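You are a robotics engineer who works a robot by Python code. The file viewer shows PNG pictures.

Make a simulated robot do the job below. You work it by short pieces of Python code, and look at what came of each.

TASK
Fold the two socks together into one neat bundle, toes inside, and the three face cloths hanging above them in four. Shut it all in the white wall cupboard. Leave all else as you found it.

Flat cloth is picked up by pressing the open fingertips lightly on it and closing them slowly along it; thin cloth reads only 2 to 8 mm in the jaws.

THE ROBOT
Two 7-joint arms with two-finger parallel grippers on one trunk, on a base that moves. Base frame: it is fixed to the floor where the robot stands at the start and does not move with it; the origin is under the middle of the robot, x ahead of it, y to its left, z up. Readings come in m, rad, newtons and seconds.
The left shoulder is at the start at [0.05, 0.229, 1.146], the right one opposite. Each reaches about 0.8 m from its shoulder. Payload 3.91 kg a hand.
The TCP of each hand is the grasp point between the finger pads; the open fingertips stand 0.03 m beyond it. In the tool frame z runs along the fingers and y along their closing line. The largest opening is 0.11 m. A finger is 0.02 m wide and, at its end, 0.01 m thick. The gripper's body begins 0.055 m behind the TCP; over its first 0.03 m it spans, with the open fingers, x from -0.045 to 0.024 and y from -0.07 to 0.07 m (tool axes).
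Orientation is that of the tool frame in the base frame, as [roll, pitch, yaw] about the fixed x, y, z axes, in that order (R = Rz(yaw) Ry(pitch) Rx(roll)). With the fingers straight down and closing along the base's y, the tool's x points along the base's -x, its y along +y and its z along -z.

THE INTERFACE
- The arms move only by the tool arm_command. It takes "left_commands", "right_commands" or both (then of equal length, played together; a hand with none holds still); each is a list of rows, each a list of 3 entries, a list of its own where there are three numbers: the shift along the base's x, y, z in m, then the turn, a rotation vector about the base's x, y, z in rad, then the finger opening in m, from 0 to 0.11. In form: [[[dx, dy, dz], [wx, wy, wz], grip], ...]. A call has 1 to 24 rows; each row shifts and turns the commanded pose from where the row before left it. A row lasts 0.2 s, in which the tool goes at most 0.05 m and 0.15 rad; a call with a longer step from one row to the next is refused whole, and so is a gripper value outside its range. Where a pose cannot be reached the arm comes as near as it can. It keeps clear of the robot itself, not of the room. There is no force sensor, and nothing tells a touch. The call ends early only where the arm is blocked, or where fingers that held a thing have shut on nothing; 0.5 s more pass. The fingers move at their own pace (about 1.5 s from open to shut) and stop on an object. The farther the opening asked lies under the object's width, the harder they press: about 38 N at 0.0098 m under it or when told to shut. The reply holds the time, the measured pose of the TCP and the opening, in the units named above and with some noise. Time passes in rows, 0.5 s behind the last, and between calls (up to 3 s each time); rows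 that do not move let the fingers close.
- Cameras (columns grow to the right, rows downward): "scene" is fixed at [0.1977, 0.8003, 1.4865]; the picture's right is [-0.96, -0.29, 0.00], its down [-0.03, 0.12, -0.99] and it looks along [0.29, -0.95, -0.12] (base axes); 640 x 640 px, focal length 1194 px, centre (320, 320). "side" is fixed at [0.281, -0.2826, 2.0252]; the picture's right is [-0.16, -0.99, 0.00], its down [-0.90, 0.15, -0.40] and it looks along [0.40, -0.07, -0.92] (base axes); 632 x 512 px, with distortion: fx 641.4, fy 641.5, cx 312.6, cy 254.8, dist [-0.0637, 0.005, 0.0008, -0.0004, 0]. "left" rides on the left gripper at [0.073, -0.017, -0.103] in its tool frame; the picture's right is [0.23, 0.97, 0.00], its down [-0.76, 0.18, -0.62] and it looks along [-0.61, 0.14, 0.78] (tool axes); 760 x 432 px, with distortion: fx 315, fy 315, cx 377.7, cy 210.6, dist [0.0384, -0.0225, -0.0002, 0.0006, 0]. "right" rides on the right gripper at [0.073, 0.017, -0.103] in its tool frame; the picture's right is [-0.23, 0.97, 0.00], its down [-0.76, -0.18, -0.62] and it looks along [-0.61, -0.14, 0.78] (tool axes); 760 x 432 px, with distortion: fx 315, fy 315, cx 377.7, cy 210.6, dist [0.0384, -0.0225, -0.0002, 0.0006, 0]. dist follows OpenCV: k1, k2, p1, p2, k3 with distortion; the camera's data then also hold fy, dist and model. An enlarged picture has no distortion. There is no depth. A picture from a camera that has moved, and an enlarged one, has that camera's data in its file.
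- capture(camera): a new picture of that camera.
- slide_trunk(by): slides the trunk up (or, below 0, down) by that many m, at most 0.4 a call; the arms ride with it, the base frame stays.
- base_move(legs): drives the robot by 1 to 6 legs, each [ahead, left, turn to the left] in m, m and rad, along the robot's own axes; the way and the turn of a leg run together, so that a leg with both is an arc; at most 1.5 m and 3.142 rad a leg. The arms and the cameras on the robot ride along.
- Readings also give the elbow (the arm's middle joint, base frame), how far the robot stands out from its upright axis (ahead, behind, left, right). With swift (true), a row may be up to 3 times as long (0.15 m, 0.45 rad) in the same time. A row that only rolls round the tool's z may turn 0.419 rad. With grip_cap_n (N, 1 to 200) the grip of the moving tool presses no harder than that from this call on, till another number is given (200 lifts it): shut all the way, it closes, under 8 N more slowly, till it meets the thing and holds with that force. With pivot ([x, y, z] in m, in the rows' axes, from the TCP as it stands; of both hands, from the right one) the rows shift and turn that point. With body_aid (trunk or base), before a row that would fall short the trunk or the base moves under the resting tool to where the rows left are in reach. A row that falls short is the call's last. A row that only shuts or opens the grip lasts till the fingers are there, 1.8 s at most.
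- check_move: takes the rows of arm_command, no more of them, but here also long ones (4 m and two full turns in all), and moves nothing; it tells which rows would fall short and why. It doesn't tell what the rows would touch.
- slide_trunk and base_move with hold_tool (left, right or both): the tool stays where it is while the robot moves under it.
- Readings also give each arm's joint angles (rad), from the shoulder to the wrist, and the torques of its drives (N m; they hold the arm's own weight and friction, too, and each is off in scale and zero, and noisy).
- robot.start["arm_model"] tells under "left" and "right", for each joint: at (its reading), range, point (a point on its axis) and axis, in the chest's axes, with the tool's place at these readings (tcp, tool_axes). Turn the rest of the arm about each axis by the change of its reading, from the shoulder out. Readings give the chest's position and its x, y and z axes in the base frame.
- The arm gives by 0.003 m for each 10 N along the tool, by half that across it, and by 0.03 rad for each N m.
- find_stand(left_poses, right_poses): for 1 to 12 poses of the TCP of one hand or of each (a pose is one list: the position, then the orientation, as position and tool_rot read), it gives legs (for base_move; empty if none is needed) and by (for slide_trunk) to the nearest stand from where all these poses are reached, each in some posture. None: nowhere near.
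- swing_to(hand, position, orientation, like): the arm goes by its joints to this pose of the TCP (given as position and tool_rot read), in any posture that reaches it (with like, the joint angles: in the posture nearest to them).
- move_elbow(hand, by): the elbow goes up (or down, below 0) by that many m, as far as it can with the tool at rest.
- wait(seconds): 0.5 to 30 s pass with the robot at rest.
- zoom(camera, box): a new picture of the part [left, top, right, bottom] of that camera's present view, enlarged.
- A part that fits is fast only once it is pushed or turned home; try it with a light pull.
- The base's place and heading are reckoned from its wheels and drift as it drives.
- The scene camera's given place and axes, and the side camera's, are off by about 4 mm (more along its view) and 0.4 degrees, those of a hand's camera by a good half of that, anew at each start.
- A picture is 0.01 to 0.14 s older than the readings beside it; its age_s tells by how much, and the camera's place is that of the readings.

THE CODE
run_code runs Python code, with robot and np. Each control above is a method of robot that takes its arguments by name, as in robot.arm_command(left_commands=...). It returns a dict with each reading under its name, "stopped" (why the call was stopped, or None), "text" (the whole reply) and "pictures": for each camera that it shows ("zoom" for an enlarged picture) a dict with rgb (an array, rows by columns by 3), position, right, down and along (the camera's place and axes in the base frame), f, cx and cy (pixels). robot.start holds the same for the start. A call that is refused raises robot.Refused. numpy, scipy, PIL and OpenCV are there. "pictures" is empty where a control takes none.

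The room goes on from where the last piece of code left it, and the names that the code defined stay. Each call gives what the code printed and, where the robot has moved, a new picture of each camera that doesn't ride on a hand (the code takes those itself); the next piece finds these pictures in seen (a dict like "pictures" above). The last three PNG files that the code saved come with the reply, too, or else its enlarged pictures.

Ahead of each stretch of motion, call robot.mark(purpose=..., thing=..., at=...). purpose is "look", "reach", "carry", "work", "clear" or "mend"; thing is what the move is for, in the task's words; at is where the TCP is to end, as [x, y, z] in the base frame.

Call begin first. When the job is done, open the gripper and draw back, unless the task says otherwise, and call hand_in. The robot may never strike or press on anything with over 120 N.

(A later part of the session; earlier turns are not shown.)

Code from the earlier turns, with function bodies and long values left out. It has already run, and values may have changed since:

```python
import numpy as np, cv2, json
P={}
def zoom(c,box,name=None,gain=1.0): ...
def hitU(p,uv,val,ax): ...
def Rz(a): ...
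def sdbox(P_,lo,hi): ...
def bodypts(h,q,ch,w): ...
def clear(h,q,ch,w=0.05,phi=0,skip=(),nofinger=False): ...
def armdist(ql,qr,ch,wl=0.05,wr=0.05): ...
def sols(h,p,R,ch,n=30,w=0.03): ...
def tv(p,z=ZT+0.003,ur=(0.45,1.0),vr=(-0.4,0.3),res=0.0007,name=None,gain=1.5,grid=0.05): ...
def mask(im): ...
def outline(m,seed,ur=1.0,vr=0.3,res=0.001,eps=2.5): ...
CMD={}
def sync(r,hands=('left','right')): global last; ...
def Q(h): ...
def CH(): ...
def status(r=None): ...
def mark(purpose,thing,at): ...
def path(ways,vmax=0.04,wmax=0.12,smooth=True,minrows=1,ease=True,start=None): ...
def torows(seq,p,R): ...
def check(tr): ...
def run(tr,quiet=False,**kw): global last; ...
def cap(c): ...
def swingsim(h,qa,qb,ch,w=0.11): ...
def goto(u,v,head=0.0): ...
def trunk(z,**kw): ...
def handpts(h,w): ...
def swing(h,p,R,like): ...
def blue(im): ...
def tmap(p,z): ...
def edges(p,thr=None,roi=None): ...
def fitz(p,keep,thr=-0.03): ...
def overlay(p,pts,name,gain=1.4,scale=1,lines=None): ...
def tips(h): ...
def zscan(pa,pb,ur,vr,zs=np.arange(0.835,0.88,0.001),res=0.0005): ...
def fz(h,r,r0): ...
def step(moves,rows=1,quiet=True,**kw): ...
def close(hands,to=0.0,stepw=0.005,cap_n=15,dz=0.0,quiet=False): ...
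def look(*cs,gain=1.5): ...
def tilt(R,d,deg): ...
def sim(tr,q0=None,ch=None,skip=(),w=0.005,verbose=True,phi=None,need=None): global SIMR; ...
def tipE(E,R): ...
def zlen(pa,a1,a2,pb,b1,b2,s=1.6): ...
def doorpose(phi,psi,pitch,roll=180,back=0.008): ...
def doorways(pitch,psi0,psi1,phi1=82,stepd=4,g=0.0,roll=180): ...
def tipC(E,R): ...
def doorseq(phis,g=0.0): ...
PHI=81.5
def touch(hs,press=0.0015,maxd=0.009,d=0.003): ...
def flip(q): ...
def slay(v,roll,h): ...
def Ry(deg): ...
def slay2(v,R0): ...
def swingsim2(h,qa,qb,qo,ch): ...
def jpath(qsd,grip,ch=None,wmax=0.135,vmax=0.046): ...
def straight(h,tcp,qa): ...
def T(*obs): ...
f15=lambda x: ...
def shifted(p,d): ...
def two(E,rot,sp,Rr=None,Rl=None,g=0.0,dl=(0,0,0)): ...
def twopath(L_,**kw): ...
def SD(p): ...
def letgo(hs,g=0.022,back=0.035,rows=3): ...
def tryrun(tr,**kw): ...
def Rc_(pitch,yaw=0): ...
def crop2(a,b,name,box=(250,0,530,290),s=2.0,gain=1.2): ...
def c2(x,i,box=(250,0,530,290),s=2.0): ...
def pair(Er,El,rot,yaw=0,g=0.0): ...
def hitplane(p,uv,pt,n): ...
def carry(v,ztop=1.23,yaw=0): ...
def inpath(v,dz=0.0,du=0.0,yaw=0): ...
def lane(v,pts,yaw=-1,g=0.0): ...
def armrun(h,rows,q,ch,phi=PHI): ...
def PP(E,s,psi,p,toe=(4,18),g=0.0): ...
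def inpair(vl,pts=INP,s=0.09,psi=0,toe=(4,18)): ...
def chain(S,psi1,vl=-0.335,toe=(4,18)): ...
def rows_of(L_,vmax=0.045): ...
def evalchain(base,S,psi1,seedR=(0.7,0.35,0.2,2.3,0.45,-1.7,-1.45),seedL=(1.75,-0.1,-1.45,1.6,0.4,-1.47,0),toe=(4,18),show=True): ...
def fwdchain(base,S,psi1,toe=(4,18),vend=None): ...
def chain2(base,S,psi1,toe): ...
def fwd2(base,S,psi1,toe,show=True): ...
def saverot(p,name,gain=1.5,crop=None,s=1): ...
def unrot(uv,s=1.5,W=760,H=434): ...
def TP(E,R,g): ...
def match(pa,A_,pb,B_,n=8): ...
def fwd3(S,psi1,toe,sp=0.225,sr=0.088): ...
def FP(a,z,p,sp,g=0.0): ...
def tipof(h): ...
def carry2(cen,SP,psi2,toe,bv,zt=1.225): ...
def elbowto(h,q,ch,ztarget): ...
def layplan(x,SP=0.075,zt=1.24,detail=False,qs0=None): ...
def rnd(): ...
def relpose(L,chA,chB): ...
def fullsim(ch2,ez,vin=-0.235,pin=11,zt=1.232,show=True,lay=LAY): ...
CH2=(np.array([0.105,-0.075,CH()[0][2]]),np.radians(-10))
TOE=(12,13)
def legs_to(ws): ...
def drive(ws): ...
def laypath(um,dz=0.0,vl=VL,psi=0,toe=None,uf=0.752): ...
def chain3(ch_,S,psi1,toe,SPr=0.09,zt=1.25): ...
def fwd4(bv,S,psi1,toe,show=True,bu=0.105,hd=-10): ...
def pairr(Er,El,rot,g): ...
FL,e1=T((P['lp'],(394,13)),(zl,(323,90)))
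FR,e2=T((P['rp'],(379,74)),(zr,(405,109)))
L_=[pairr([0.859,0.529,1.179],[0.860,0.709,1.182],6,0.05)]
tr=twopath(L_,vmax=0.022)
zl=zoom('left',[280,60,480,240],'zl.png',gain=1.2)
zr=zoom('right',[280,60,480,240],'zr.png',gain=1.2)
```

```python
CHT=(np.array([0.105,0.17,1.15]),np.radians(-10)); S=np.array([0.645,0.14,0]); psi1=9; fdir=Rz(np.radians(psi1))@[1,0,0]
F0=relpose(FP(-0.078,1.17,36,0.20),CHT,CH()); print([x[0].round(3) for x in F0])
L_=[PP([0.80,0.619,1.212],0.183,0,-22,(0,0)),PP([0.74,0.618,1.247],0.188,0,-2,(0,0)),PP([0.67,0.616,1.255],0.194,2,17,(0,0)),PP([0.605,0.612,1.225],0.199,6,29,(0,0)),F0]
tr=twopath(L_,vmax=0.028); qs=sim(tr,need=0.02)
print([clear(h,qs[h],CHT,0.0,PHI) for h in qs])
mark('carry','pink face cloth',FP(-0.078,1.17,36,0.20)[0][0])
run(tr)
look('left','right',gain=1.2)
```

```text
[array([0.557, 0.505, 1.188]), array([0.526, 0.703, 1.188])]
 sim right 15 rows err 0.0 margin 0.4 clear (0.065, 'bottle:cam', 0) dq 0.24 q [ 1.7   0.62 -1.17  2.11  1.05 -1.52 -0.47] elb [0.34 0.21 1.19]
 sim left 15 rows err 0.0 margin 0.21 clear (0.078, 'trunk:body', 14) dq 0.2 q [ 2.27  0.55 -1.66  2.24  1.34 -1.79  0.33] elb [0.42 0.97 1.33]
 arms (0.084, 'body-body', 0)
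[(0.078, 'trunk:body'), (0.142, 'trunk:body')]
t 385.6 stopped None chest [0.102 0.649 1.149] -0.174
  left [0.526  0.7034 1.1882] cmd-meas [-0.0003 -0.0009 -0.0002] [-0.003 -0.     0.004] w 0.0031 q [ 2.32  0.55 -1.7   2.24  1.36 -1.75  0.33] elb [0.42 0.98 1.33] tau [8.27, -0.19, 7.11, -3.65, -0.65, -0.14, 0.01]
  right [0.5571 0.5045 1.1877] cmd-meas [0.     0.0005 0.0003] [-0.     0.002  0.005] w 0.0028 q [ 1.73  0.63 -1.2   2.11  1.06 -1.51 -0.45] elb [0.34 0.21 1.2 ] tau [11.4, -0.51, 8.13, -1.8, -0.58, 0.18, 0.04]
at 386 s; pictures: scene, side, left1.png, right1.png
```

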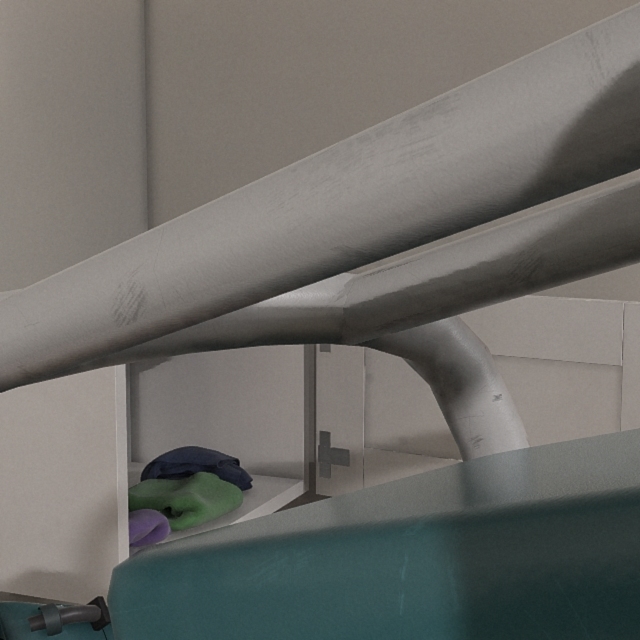

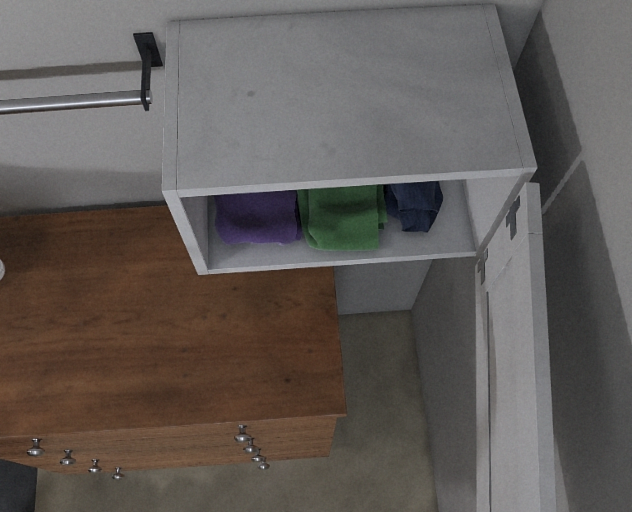

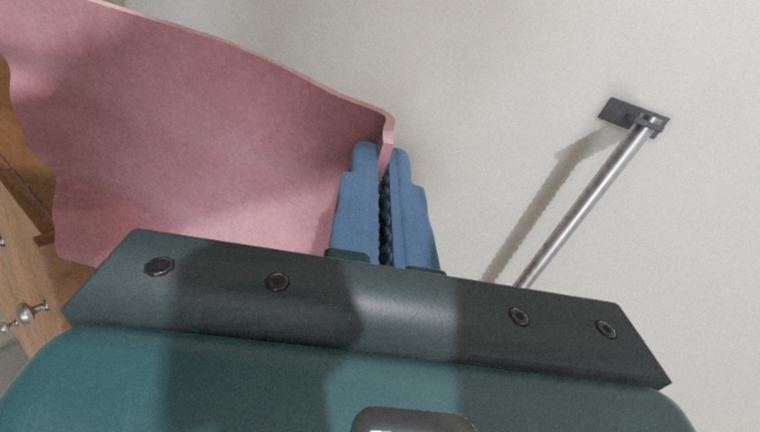

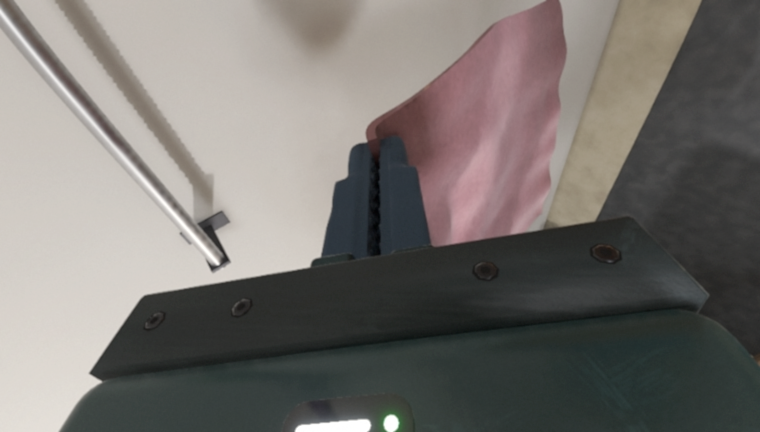

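```python
drive([(0.105,0.167,-10)])
look('left','right',gain=1.2); zs=zoom('side',[0,260,200,440],None); overlay(SD(zs),tips('right'),'zs.png')
```

```text
t 394.0 stopped None chest [0.109 0.182 1.149] -0.18
  left [0.5331 0.2336 1.1881] cmd-meas [0. 0. 0.] [0. 0. 0.] w 0.0031 q [ 2.32  0.55 -1.7   2.24  1.36 -1.75  0.33] elb [0.43 0.51 1.33] tau [8.31, -0.16, 7.61, -3.77, -0.59, -0.21, -0.02]
  right [0.563  0.0344 1.188 ] cmd-meas [0. 0. 0.] [0. 0. 0.] w 0.0028 q [ 1.73  0.63 -1.2   2.11  1.06 -1.51 -0.45] elb [ 0.34 -0.26  1.2 ] tau [11.07, -1.01, 7.95, -1.94, -0.65, 0.25, -0.02]
at 394 s; pictures: scene, side, left1.png, right1.png, zs.png
```

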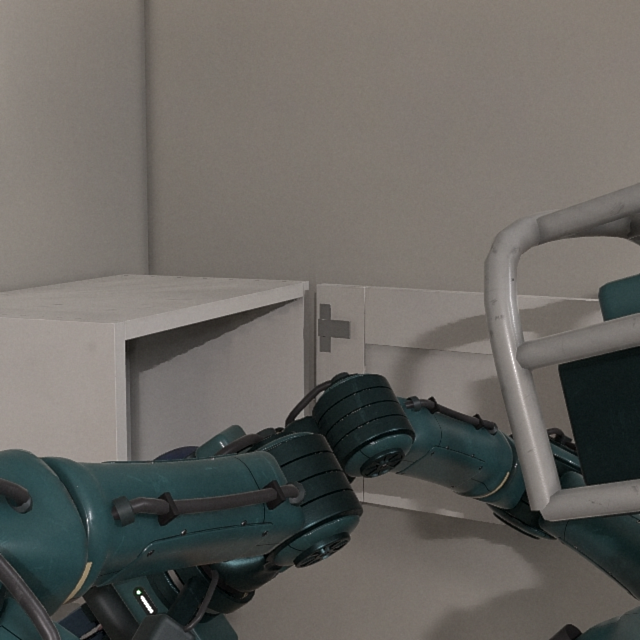

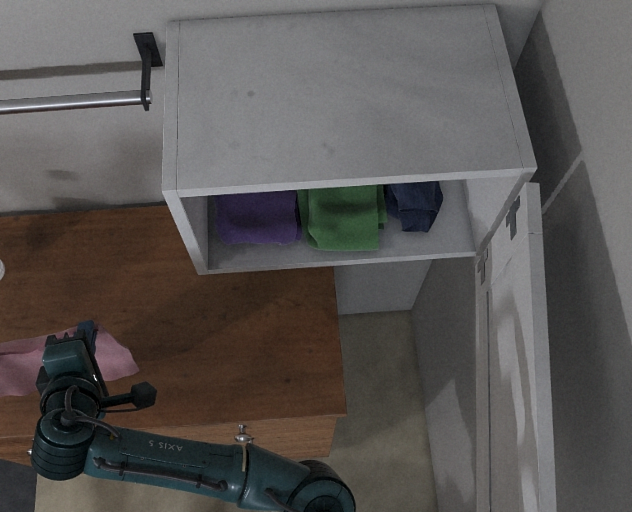

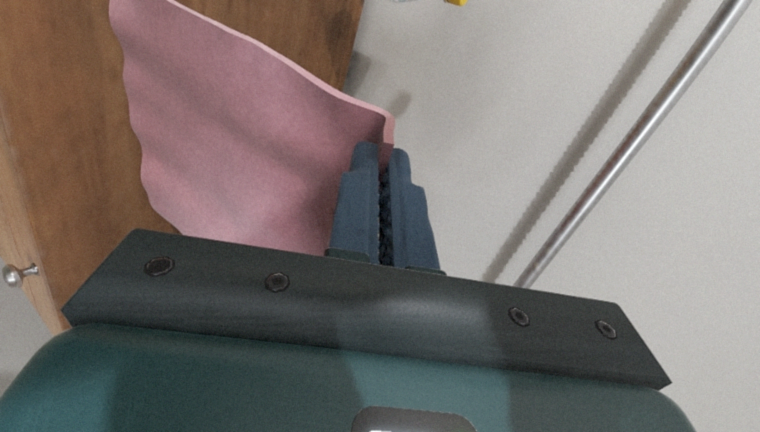

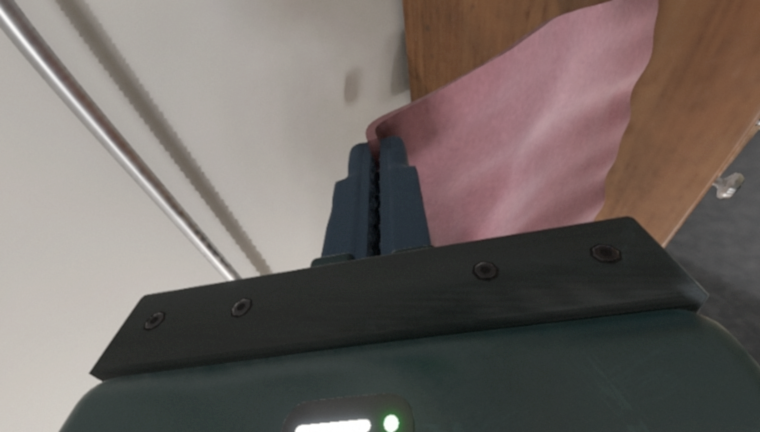

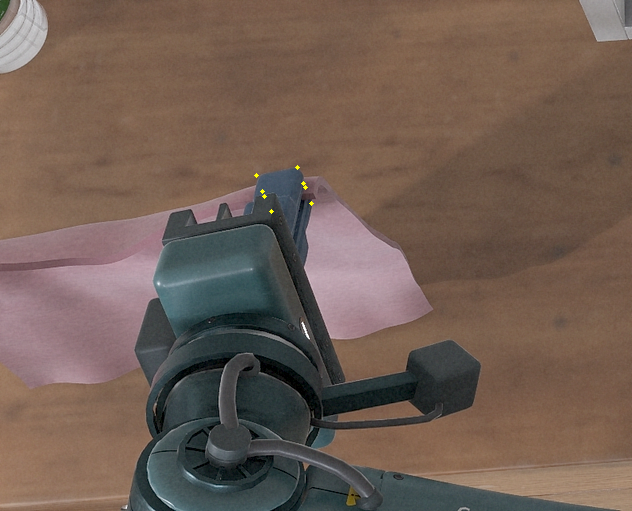

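```python
L_=[FP(-0.078,1.13,40,0.203),FP(-0.06,1.112,41,0.204),FP(-0.033,1.097,43,0.204),FP(0.015,1.052,45,0.204),FP(0.062,0.997,45,0.204),FP(0.072,0.974,45,0.204)]
tr=twopath(L_,vmax=0.02); sim(tr,need=0.015)
mark('work','pink face cloth',FP(-0.045,0.88,48,0.204)[0][0])
run(tr)
zs=zoom('side',[0,260,200,440],'zs0.png',gain=1.3)
for h in('left','right'): P[h+'0']=cap(h)
L_=[FP(0.045,0.967,46,0.203),FP(0.005,0.946,47,0.203),FP(-0.022,0.916,48,0.203)]
tr=twopath(L_,vmax=0.02); sim(tr,need=0.015)
```

```text
sim right 14 rows err 0.0 margin 0.38 clear (0.065, 'cleft:cam', 13) dq 0.07 q [ 1.43  0.39 -1.44  1.53  0.85 -1.11 -0.67] elb [ 0.39 -0.2   1.11]
 sim left 14 rows err 0.0 margin 0.26 clear (0.077, 'trunk:body', 0) dq 0.05 q [ 1.88  0.58 -2.01  1.9   0.93 -1.34  0.24] elb [0.48 0.51 1.22]
 arms (0.106, 'body-body', 0)
t 397.8 stopped None chest [0.109 0.182 1.149] -0.18
  left [0.6794 0.2488 0.9948] cmd-meas [-0.0002 -0.0001  0.0004] [0.004 0.003 0.004] w 0.0031 q [ 1.88  0.59 -2.01  1.9   0.92 -1.33  0.23] elb [0.48 0.51 1.22] tau [11.58, -0.65, 9.22, -2.16, -0.39, -0.16, -0.1]
  right [0.7113 0.0471 0.9951] cmd-meas [-0.0002  0.0001  0.0001] [-0.004  0.001 -0.001] w 0.0028 q [ 1.42  0.4  -1.43  1.53  0.84 -1.1  -0.67] elb [ 0.38 -0.2   1.11] tau [14.44, -0.42, 9.04, 1.48, -0.53, 0.21, 0.01]
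 sim right 7 rows err 0.0 margin 0.62 clear (0.071, 'cleft:cam', 0) dq 0.08 q [ 1.31  0.58 -1.49  1.89  0.71 -1.19 -0.48] elb [ 0.35 -0.25  1.08]
 sim left 7 rows err 0.0 margin 0.38 clear (0.076, 'dresser:body', 6) dq 0.05 q [ 1.78  0.53 -2.04  2.14  0.85 -1.48  0.52] elb [0.49 0.49 1.2 ]
 arms (0.107, 'body-body', 1)
at 398 s; pictures: scene, side, zs0.png
```

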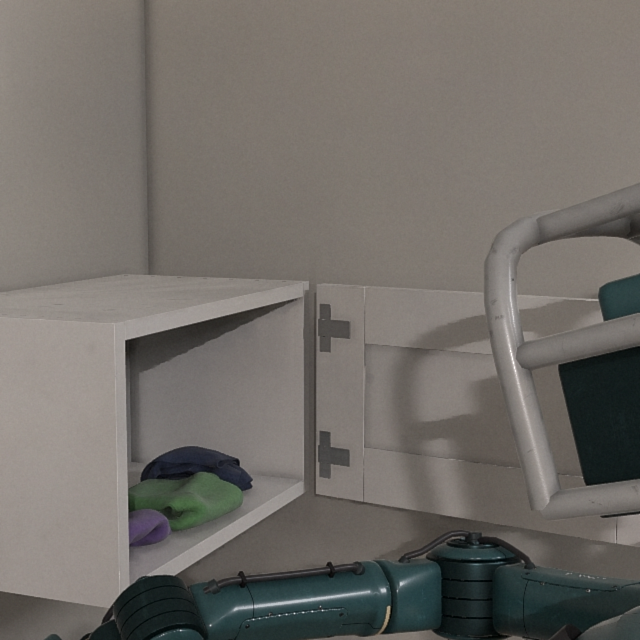

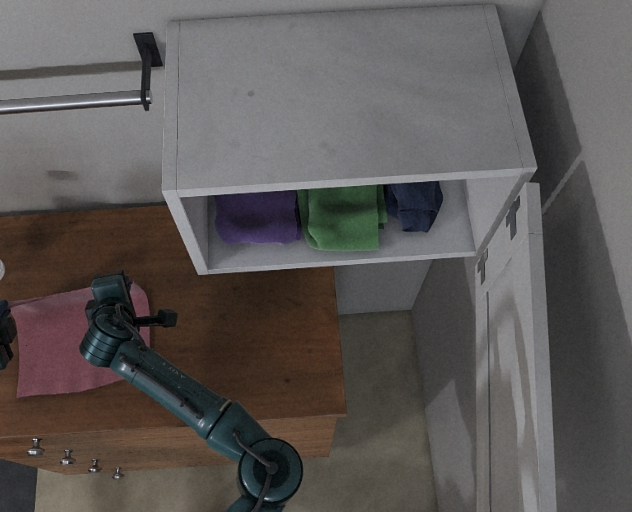

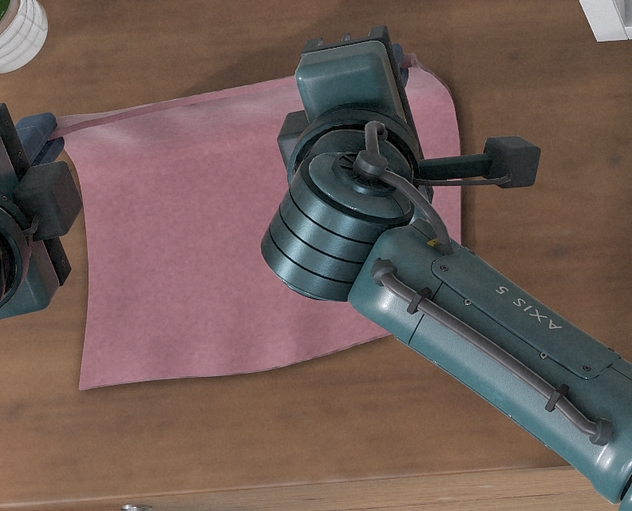

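```python
run(tr)
look('left','right',gain=1.2); zs=zoom('side',[0,270,200,430],'zs.png',gain=1.3)
```

```text
t 399.9 stopped None chest [0.109 0.182 1.149] -0.18
  left [0.587  0.2328 0.9379] cmd-meas [0.0006 0.0009 0.0004] [-0.     0.002 -0.001] w 0.0031 q [ 1.78  0.52 -2.04  2.14  0.84 -1.49  0.52] elb [0.49 0.49 1.2 ] tau [10.83, -0.03, 8.59, -1.09, -0.33, -0.21, -0.11]
  right [0.6192 0.0327 0.9379] cmd-meas [0.0002 0.0005 0.0004] [-0.002  0.001 -0.001] w 0.0028 q [ 1.3   0.58 -1.48  1.9   0.7  -1.19 -0.48] elb [ 0.35 -0.25  1.08] tau [12.19, -0.15, 8.72, 2.31, -0.57, 0.27, 0.02]
at 400 s; pictures: scene, side, left1.png, right1.png, zs.png
```

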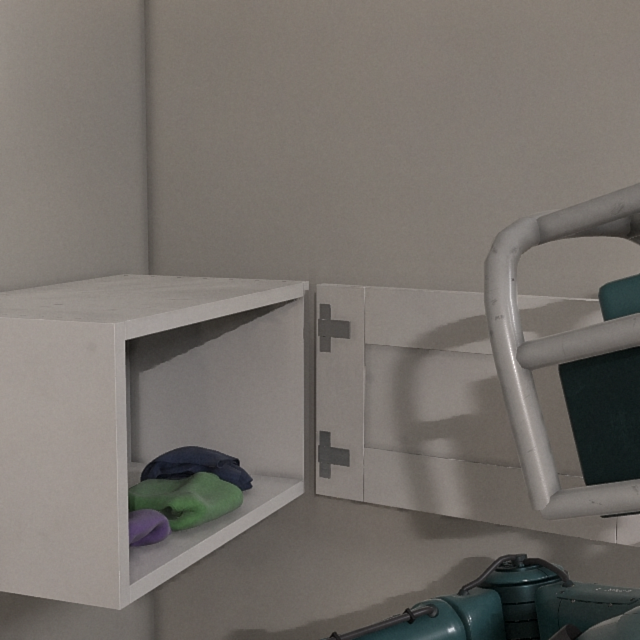

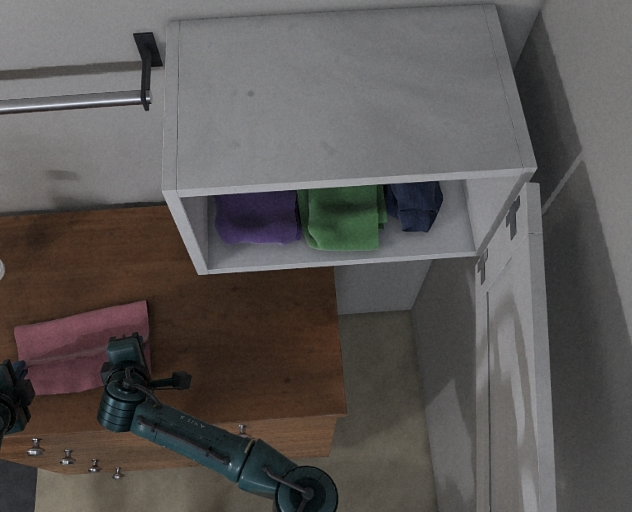

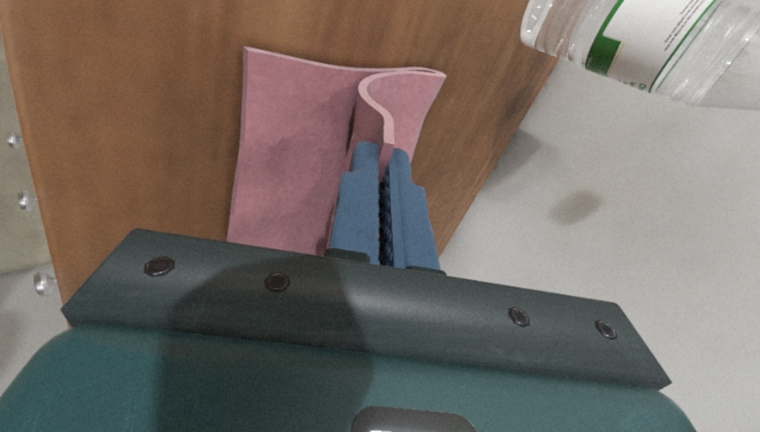

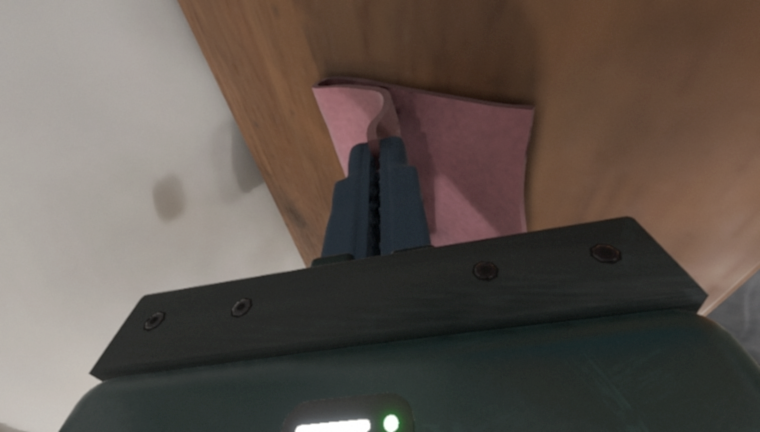

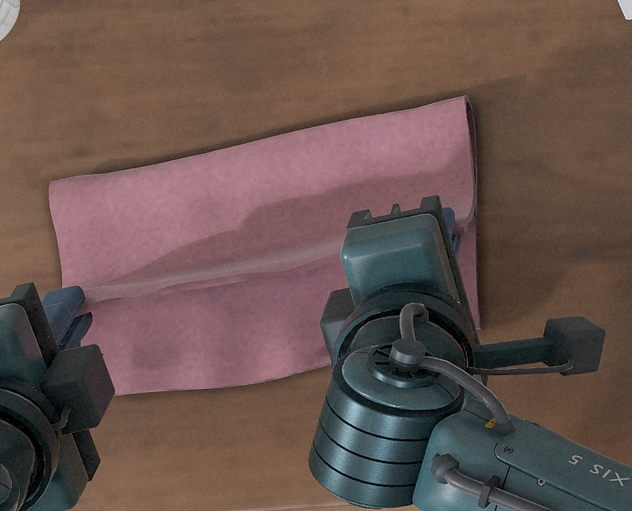

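```python
cl=hitU(P['left_'],(245,47),0.862,2); cr=hitU(P['right_'],(535,106),0.862,2); print(cl.round(4),cr.round(4),np.linalg.norm(cl-cr))
print([hitU(SD(zs),uv,z,2).round(4) for uv,z in[((240,385),0.862),((50,183),0.868),((466,97),0.868),((260,140),0.868),((479,329),0.862)]])
zl=zoom('left',[330,90,450,210],'zl.png',gain=1.2); zr=zoom('right',[320,80,440,200],'zr.png',gain=1.5)
```

```text
[0.563  0.2615 0.862 ] [0.59   0.0214 0.862 ] 0.24155956165344708
[array([0.5673, 0.1595, 0.862 ]), array([0.6988, 0.2824, 0.868 ]), array([0.7356, 0.0304, 0.868 ]), array([0.7169, 0.1563, 0.868 ]), array([0.5901, 0.02  , 0.862 ])]
at 400 s; pictures: zl.png, zr.png
```

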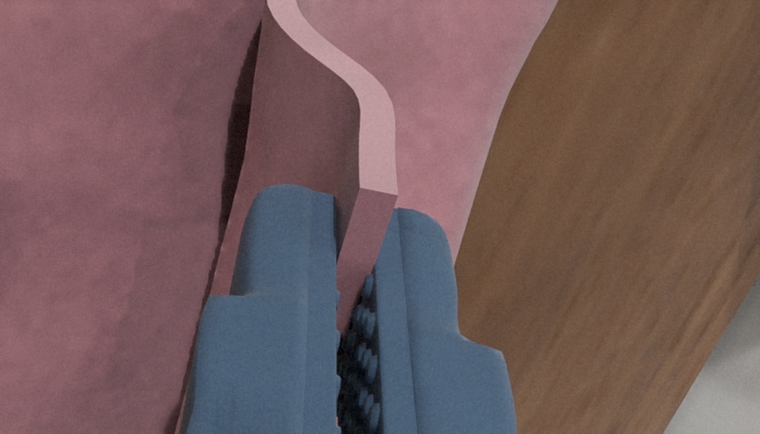

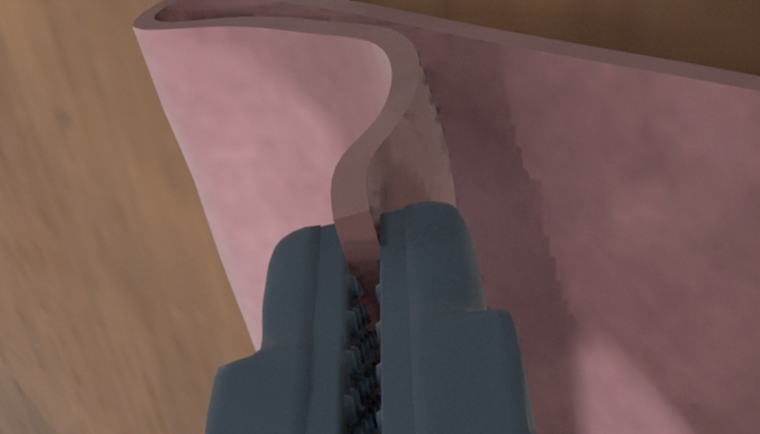

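```python
L_=[pair([0.619,0.0385,0.897],[0.593,0.2405,0.897],83,8),pair([0.608,0.041,0.879],[0.585,0.2435,0.879],83,7)]
tr=twopath(L_,vmax=0.015); sim(tr,need=0.01)
run(tr)
zl=zoom('left',[250,0,510,240],'zl.png',gain=1.2); zr=zoom('right',[250,0,510,240],'zr.png',gain=1.4); zs=zoom('side',[0,270,200,430],'zs.png',gain=1.3)
```

```text
sim right 5 rows err 0.0 margin 0.54 clear (0.039, 'dresser:body', 4) dq 0.04 q [ 1.22  0.59 -1.53  1.98  0.56 -1.23 -0.36] elb [ 0.34 -0.25  1.06]
 sim left 5 rows err 0.0 margin 0.32 clear (0.041, 'dresser:body', 4) dq 0.04 q [ 1.7   0.53 -2.11  2.19  0.72 -1.49  0.59] elb [0.5  0.49 1.18]
 arms (0.107, 'body-body', 0)
t 401.6 stopped None chest [0.109 0.182 1.15 ] -0.18
  left [0.5647 0.2415 0.9004] cmd-meas [ 0.0004 -0.0005  0.0009] [ 0.003 -0.     0.003] w 0.0031 q [ 1.71  0.53 -2.12  2.2   0.71 -1.48  0.6 ] elb [0.5  0.49 1.18] tau [11.15, 0.21, 7.9, -0.07, -0.45, -0.28, -0.09]
  right [0.5881 0.0386 0.9013] cmd-meas [-0.     -0.0001 -0.    ] [-0.003 -0.002 -0.003] w 0.0028 q [ 1.21  0.59 -1.52  1.98  0.56 -1.23 -0.36] elb [ 0.34 -0.25  1.06] tau [11.88, -0.36, 8.34, 2.37, -0.51, 0.18, -0.05]
at 402 s; pictures: scene, side, zl.png, zr.png, zs.png
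```

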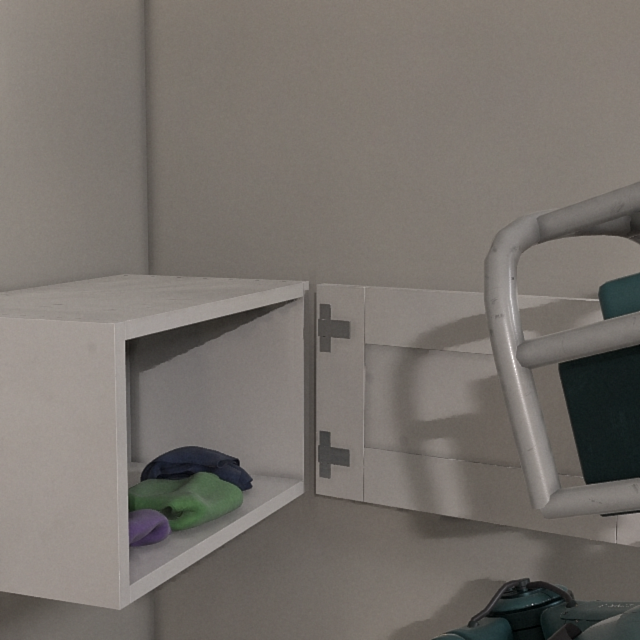

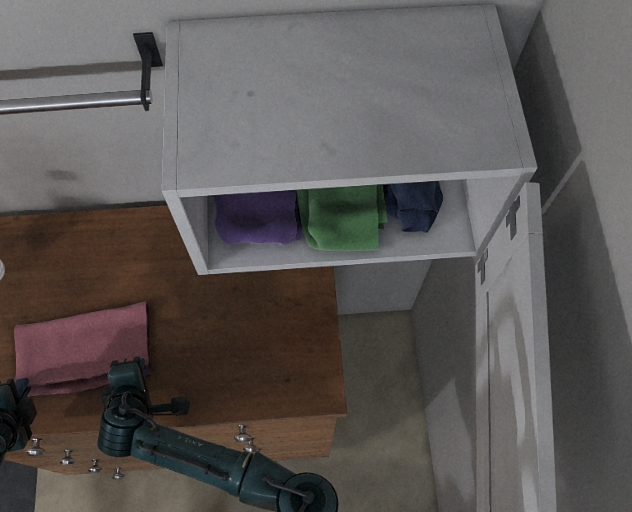

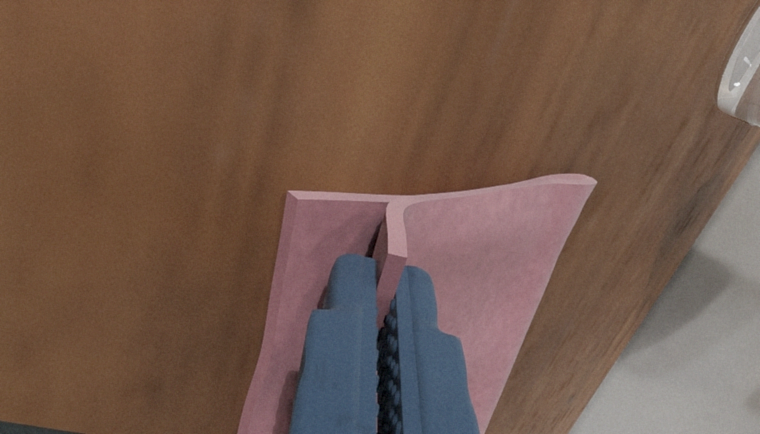

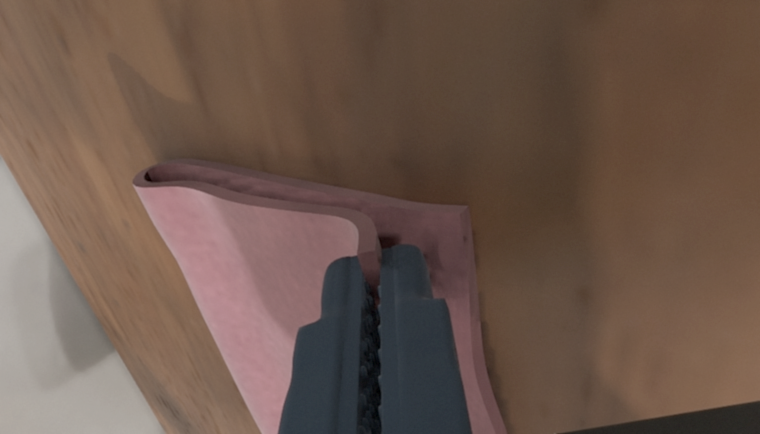

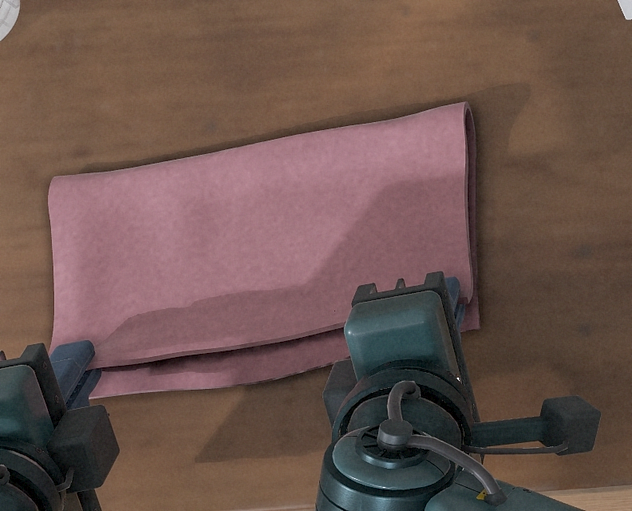

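```python
pre={h:[(CMD[h][0]+np.array(d)*t,CMD[h][1],0.0) for t in(0.5,1.0)] for h,d in(('right',[-0.009,-0.003,-0.001]),('left',[-0.006,-0.002,-0.001]))}
sv=dict(CMD)
for h in pre: CMD[h]=pre[h][-1][:2]
lg=letgo(['left','right'],g=0.024,back=0.05,rows=4); CMD.update(sv)
tr={h:pre[h]+lg[h] for h in pre}
sim(tr,need=0.01)
mark('clear','pink face cloth',tr['right'][-1][0])
run(tr)
zl=zoom('left',[250,0,560,260],'zl.png',gain=1.2); zr=zoom('right',[200,0,510,260],'zr.png',gain=1.3); zs=zoom('side',[0,270,200,430],'zs.png',gain=1.3)
```

```text
sim right 8 rows err 0.0 margin 0.33 clear (0.038, 'dresser:body', 1) dq 0.05 q [ 1.19  0.68 -1.53  2.18  0.52 -1.33 -0.29] elb [ 0.32 -0.27  1.06]
 sim left 8 rows err 0.0 margin 0.19 clear (0.042, 'dresser:body', 0) dq 0.04 q [ 1.69  0.47 -2.09  2.32  0.75 -1.62  0.71] elb [0.5  0.47 1.18]
 arms (0.108, 'body-body', 0)
t 403.7 stopped None chest [0.109 0.182 1.15 ] -0.18
  left [0.5165 0.2337 0.9104] cmd-meas [ 0.0007  0.0002 -0.0001] [-0.005 -0.001  0.004] w 0.0241 q [ 1.7   0.46 -2.09  2.32  0.75 -1.62  0.72] elb [0.5  0.47 1.18] tau [9.38, 0.03, 7.9, -0.19, -0.28, -0.31, -0.12]
  right [0.5366 0.0299 0.9106] cmd-meas [ 0.0007  0.0005 -0.0002] [-0.004  0.    -0.003] w 0.0238 q [ 1.21  0.68 -1.55  2.18  0.53 -1.31 -0.28] elb [ 0.32 -0.27  1.06] tau [10.59, -0.5, 7.94, 2.46, -0.5, 0.07, -0.06]
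at 404 s; pictures: scene, side, zl.png, zr.png, zs.png
```

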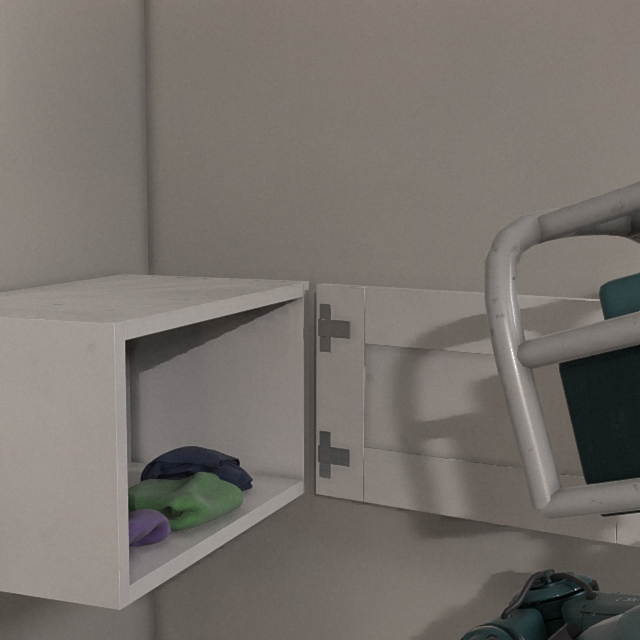

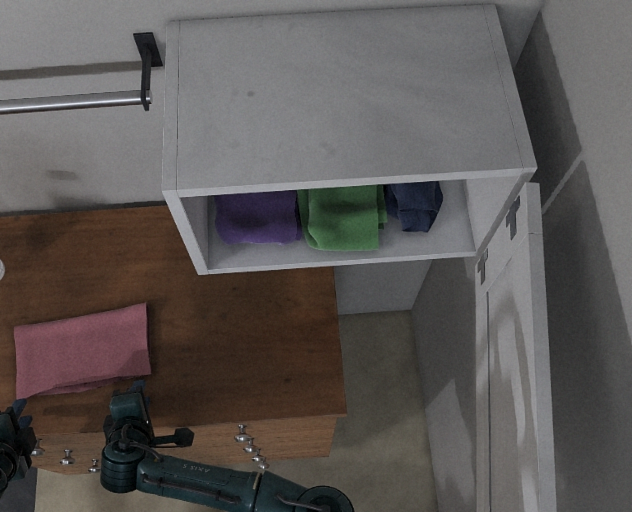

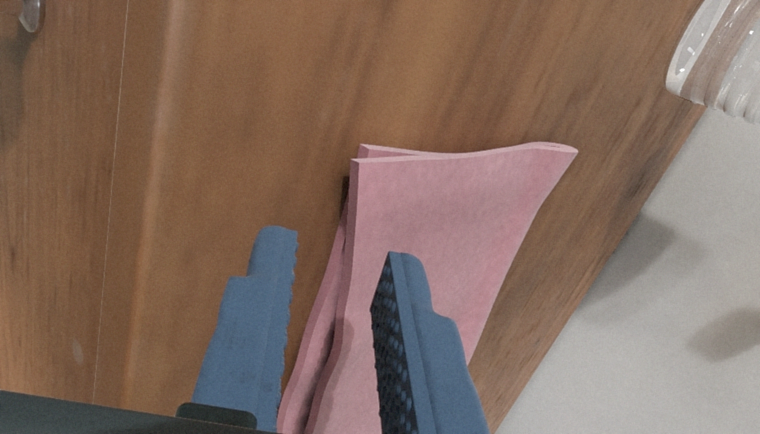

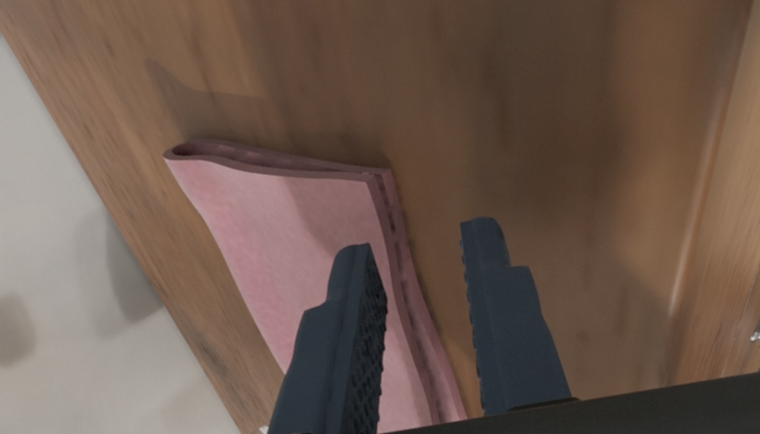

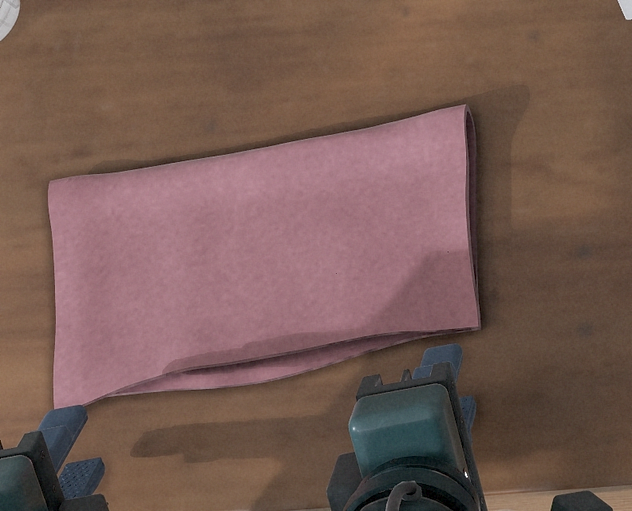

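```python
Lp=[hitU(zl,uv,z,2) for uv,z in[((364,146),0.862),((354,160),0.866)]]; Rp=[hitU(zr,uv,z,2) for uv,z in[((388,170),0.862),((371,176),0.867)]]
print(np.round(Lp,4),np.round(Rp,4))
Sp=[hitU(SD(zs),uv,z,2) for uv,z in[((54,408),0.866),((49,182),0.868),((480,328),0.863),((467,105),0.868),((260,148),0.868),((268,358),0.868),((270,380),0.862),((54,290),0.866),((472,215),0.865)]]
print(np.round(Sp,4))
```

```text
[[0.562  0.2623 0.862 ]
 [0.5548 0.259  0.866 ]] [[0.5902 0.0225 0.862 ]
 [0.5934 0.023  0.867 ]]
[[0.5611 0.2655 0.866 ]
 [0.6995 0.283  0.868 ]
 [0.5904 0.0192 0.863 ]
 [0.7302 0.0296 0.868 ]
 [0.7117 0.156  0.868 ]
 [0.5807 0.1421 0.868 ]
 [0.5689 0.1421 0.862 ]
 [0.632  0.2734 0.866 ]
 [0.66   0.0254 0.865 ]]
at 404 s; pictures: none, as the robot has not moved
```

```python
S=np.array([0.648,0.148,0]); psi2=6.3-90; toe=(11,10); SP=0.093
fdir=Rz(np.radians(6.3))@[1,0,0]; sd=np.array([-fdir[1],fdir[0],0])
L_=[PP([0.565,0.137,0.925],0.175,-1,55,(3,3),0.04),PP([0.605,0.135,0.93],0.14,-36,72,(7,6),0.065),PP(S+[-0.008,-0.006,0.915],0.105,-73,87,(10,10),0.088),PP(S+[0,0,0.893],SP,psi2,90,toe,0.09)]
tr=twopath(L_,vmax=0.03,wmax=0.11); sim(tr,need=0.025)
mark('reach','pink face cloth',tr['right'][-1][0])
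run(tr)
look('left','right',gain=1.3)
```

```text
sim right 18 rows err 0.0 margin 0.21 clear (0.075, 'dresser:body', 0) dq 0.13 q [ 1.19  0.08 -1.21  1.45  0.98 -1.71  0.92] elb [ 0.4  -0.11  1.04]
 sim left 18 rows err 0.0 margin 0.19 clear (0.051, 'bottle:cam', 12) dq 0.22 q [ 1.59  0.09 -1.84  0.7   1.93 -1.53 -2.27] elb [0.51 0.35 1.15]
 arms (0.031, 'fore-body', 17)
t 407.8 stopped None chest [0.109 0.182 1.15 ] -0.18
  left [0.6991 0.1539 0.9224] cmd-meas [ 0.0003 -0.0002  0.0001] [0.001 0.002 0.004] w 0.0886 q [ 1.58  0.1  -1.81  0.71  1.89 -1.54 -2.26] elb [0.51 0.35 1.15] tau [14.87, -0.01, 6.97, -1.82, 0.26, -0.16, -0.06]
  right [0.5957 0.142  0.9221] cmd-meas [0.0003 0.0002 0.0003] [0.003 0.002 0.   ] w 0.0898 q [ 1.2   0.08 -1.23  1.45  1.   -1.7   0.93] elb [ 0.4  -0.11  1.04] tau [13.34, -1.51, 7.47, 3.48, -0.15, 0.07, -0.08]
at 408 s; pictures: scene, side, left1.png, right1.png
```

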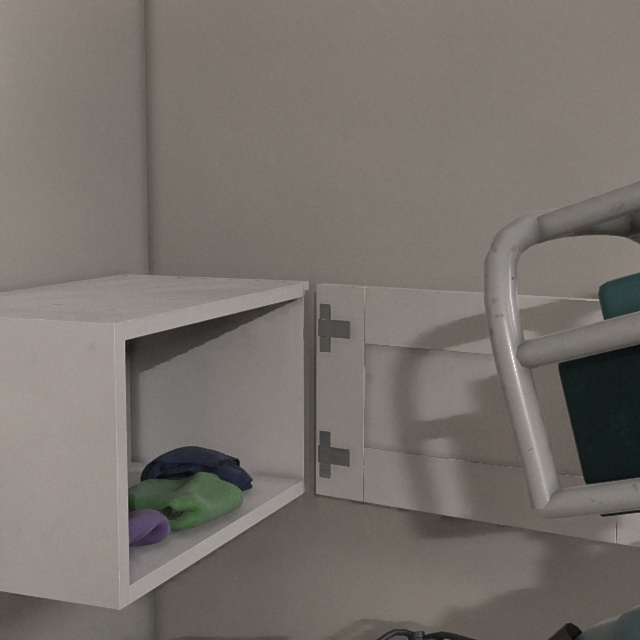

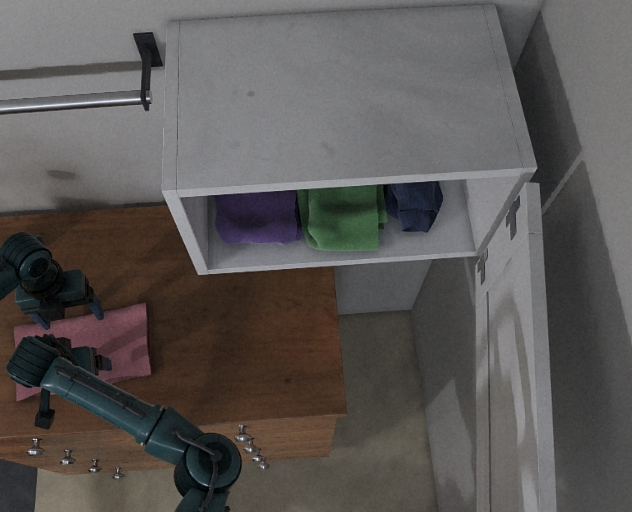

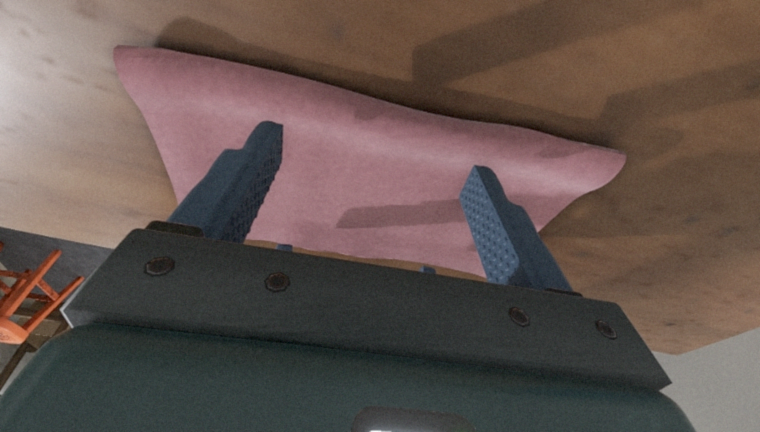

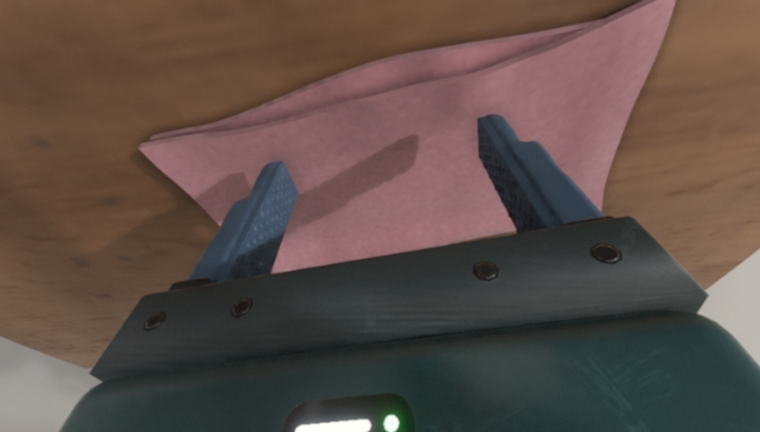

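```python
def land(ptsR,ptsL):
    for h,pts in(('right',ptsR),('left',ptsL)):
        c=tipof(h)
        for uv,z in pts: X=hitU(P[h+'_'],uv,z,2); print(h,uv,X.round(4),'ahead %.4f left %.4f'%((X-c)@fdir,(X-c)@sd))
land([((260,123),0.867),((480,70),0.867),((139,147),0.866),((150,137),0.862),((660,50),0.866),((380,60),0.862)],[((280,72),0.866),((490,122),0.866),((113,50),0.866),((627,157),0.866),((150,135),0.866),((560,212),0.866)])
```

```text
right (260, 123) [0.5895 0.0839 0.867 ] ahead -0.0187 left -0.0573
right (480, 70) [0.5767 0.1934 0.867 ] ahead -0.0194 left 0.0529
right (139, 147) [0.5957 0.0145 0.866 ] ahead -0.0201 left -0.1269
right (150, 137) [0.593  0.0208 0.862 ] ahead -0.0221 left -0.1204
right (660, 50) [0.5793 0.2736 0.866 ] ahead -0.0080 left 0.1324
right (380, 60) [0.5682 0.1483 0.862 ] ahead -0.0328 left 0.0090
left (280, 72) [0.7048 0.2072 0.866 ] ahead 0.0165 left 0.0526
left (490, 122) [0.716  0.1014 0.866 ] ahead 0.0160 left -0.0537
left (113, 50) [0.6885 0.2796 0.866 ] ahead 0.0082 left 0.1263
left (627, 157) [0.7226 0.0192 0.866 ] ahead 0.0135 left -0.1362
left (150, 135) [0.6428 0.2721 0.866 ] ahead -0.0380 left 0.1239
left (560, 212) [0.6733 0.0194 0.866 ] ahead -0.0355 left -0.1306
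at 408 s; pictures: none, as the robot has not moved
```

```python
import inspect
status()
```

```text
t 407.8 stopped None chest [0.109 0.182 1.15 ] -0.18
  left [0.6991 0.1539 0.9224] cmd-meas [ 0.0003 -0.0002  0.0001] [0.001 0.002 0.004] w 0.0886 q [ 1.58  0.1  -1.81  0.71  1.89 -1.54 -2.26] elb [0.51 0.35 1.15] tau [14.87, -0.01, 6.97, -1.82, 0.26, -0.16, -0.06]
  right [0.5957 0.142  0.9221] cmd-meas [0.0003 0.0002 0.0003] [0.003 0.002 0.   ] w 0.0898 q [ 1.2   0.08 -1.23  1.45  1.   -1.7   0.93] elb [ 0.4  -0.11  1.04] tau [13.34, -1.51, 7.47, 3.48, -0.15, 0.07, -0.08]
at 408 s; pictures: none, as the robot has not moved
```

```python
print(S,psi2,toe,SP,fdir,sd,CH2,TOE)
look('left','right','side')
```

```text
[0.648 0.148 0.   ] -83.7 (11, 10) 0.093 [0.994  0.1097 0.    ] [-0.1097  0.994   0.    ] (array([ 0.105, -0.075,  1.149]), np.float64(-0.17453292519943295)) (12, 13)
at 408 s; pictures: left1.png, right1.png, side1.png
```

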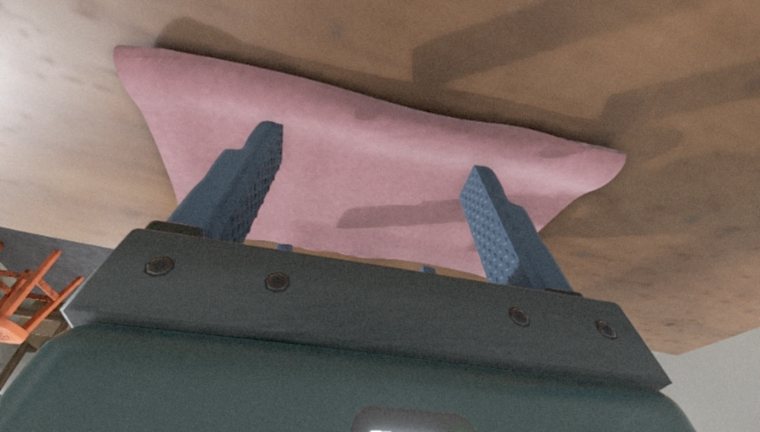

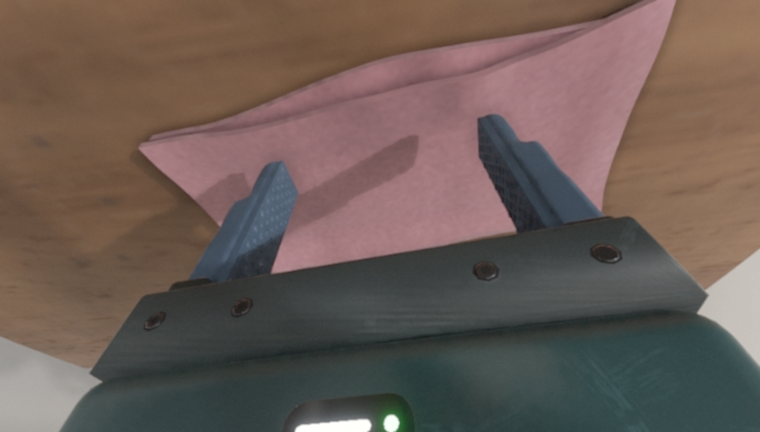

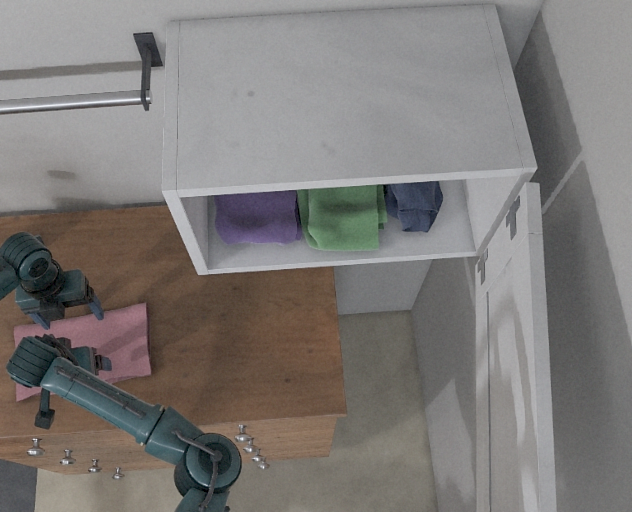

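```python
mark('reach','pink face cloth',[0.648,0.148,0.893])
step({'right':([0,0,-0.022],None),'left':(-0.004*sd+[0,0,-0.027],None)},rows=2,quiet=False)
step({'right':([0,0,-0.007],None),'left':([0,0,-0.0075],None)},rows=1,quiet=False)
look('left','right')
```

```text
t 408.7 stopped None chest [0.108 0.182 1.15 ] -0.18
  left [0.6991 0.1496 0.8954] cmd-meas [0.0008 0.0001 0.0001] [0.003 0.001 0.002] w 0.0886 q [ 1.55  0.06 -1.87  0.66  1.93 -1.48 -2.3 ] elb [0.5  0.34 1.14] tau [15.27, 0.02, 5.92, -2.15, 0.13, -0.15, -0.06]
  right [0.5956 0.1421 0.9011] cmd-meas [ 0.0005  0.0002 -0.0007] [ 0.003  0.002 -0.002] w 0.0898 q [ 1.17  0.08 -1.25  1.44  0.97 -1.66  0.92] elb [ 0.4  -0.11  1.03] tau [13.11, -1.51, 7.08, 3.55, 0.01, -0.12, 0.07]
t 409.2 stopped None chest [0.108 0.182 1.15 ] -0.18
  left [0.6988 0.1497 0.8929] cmd-meas [ 0.0011 -0.     -0.0049] [0.003 0.004 0.002] w 0.0886 q [ 1.54  0.06 -1.86  0.65  1.92 -1.48 -2.3 ] elb [0.5  0.34 1.13] tau [11.14, -0.39, 4.74, -1.69, -0.07, 0.22, -0.03]
  right [0.5955 0.1423 0.8992] cmd-meas [ 0.0006 -0.     -0.0058] [ 0.001  0.007 -0.002] w 0.0898 q [ 1.16  0.08 -1.25  1.44  0.96 -1.66  0.92] elb [ 0.4  -0.11  1.03] tau [8.93, -1.8, 3.2, 1.74, 0.17, 0.02, 0.02]
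at 409 s; pictures: scene, side, left1.png, right1.png
```

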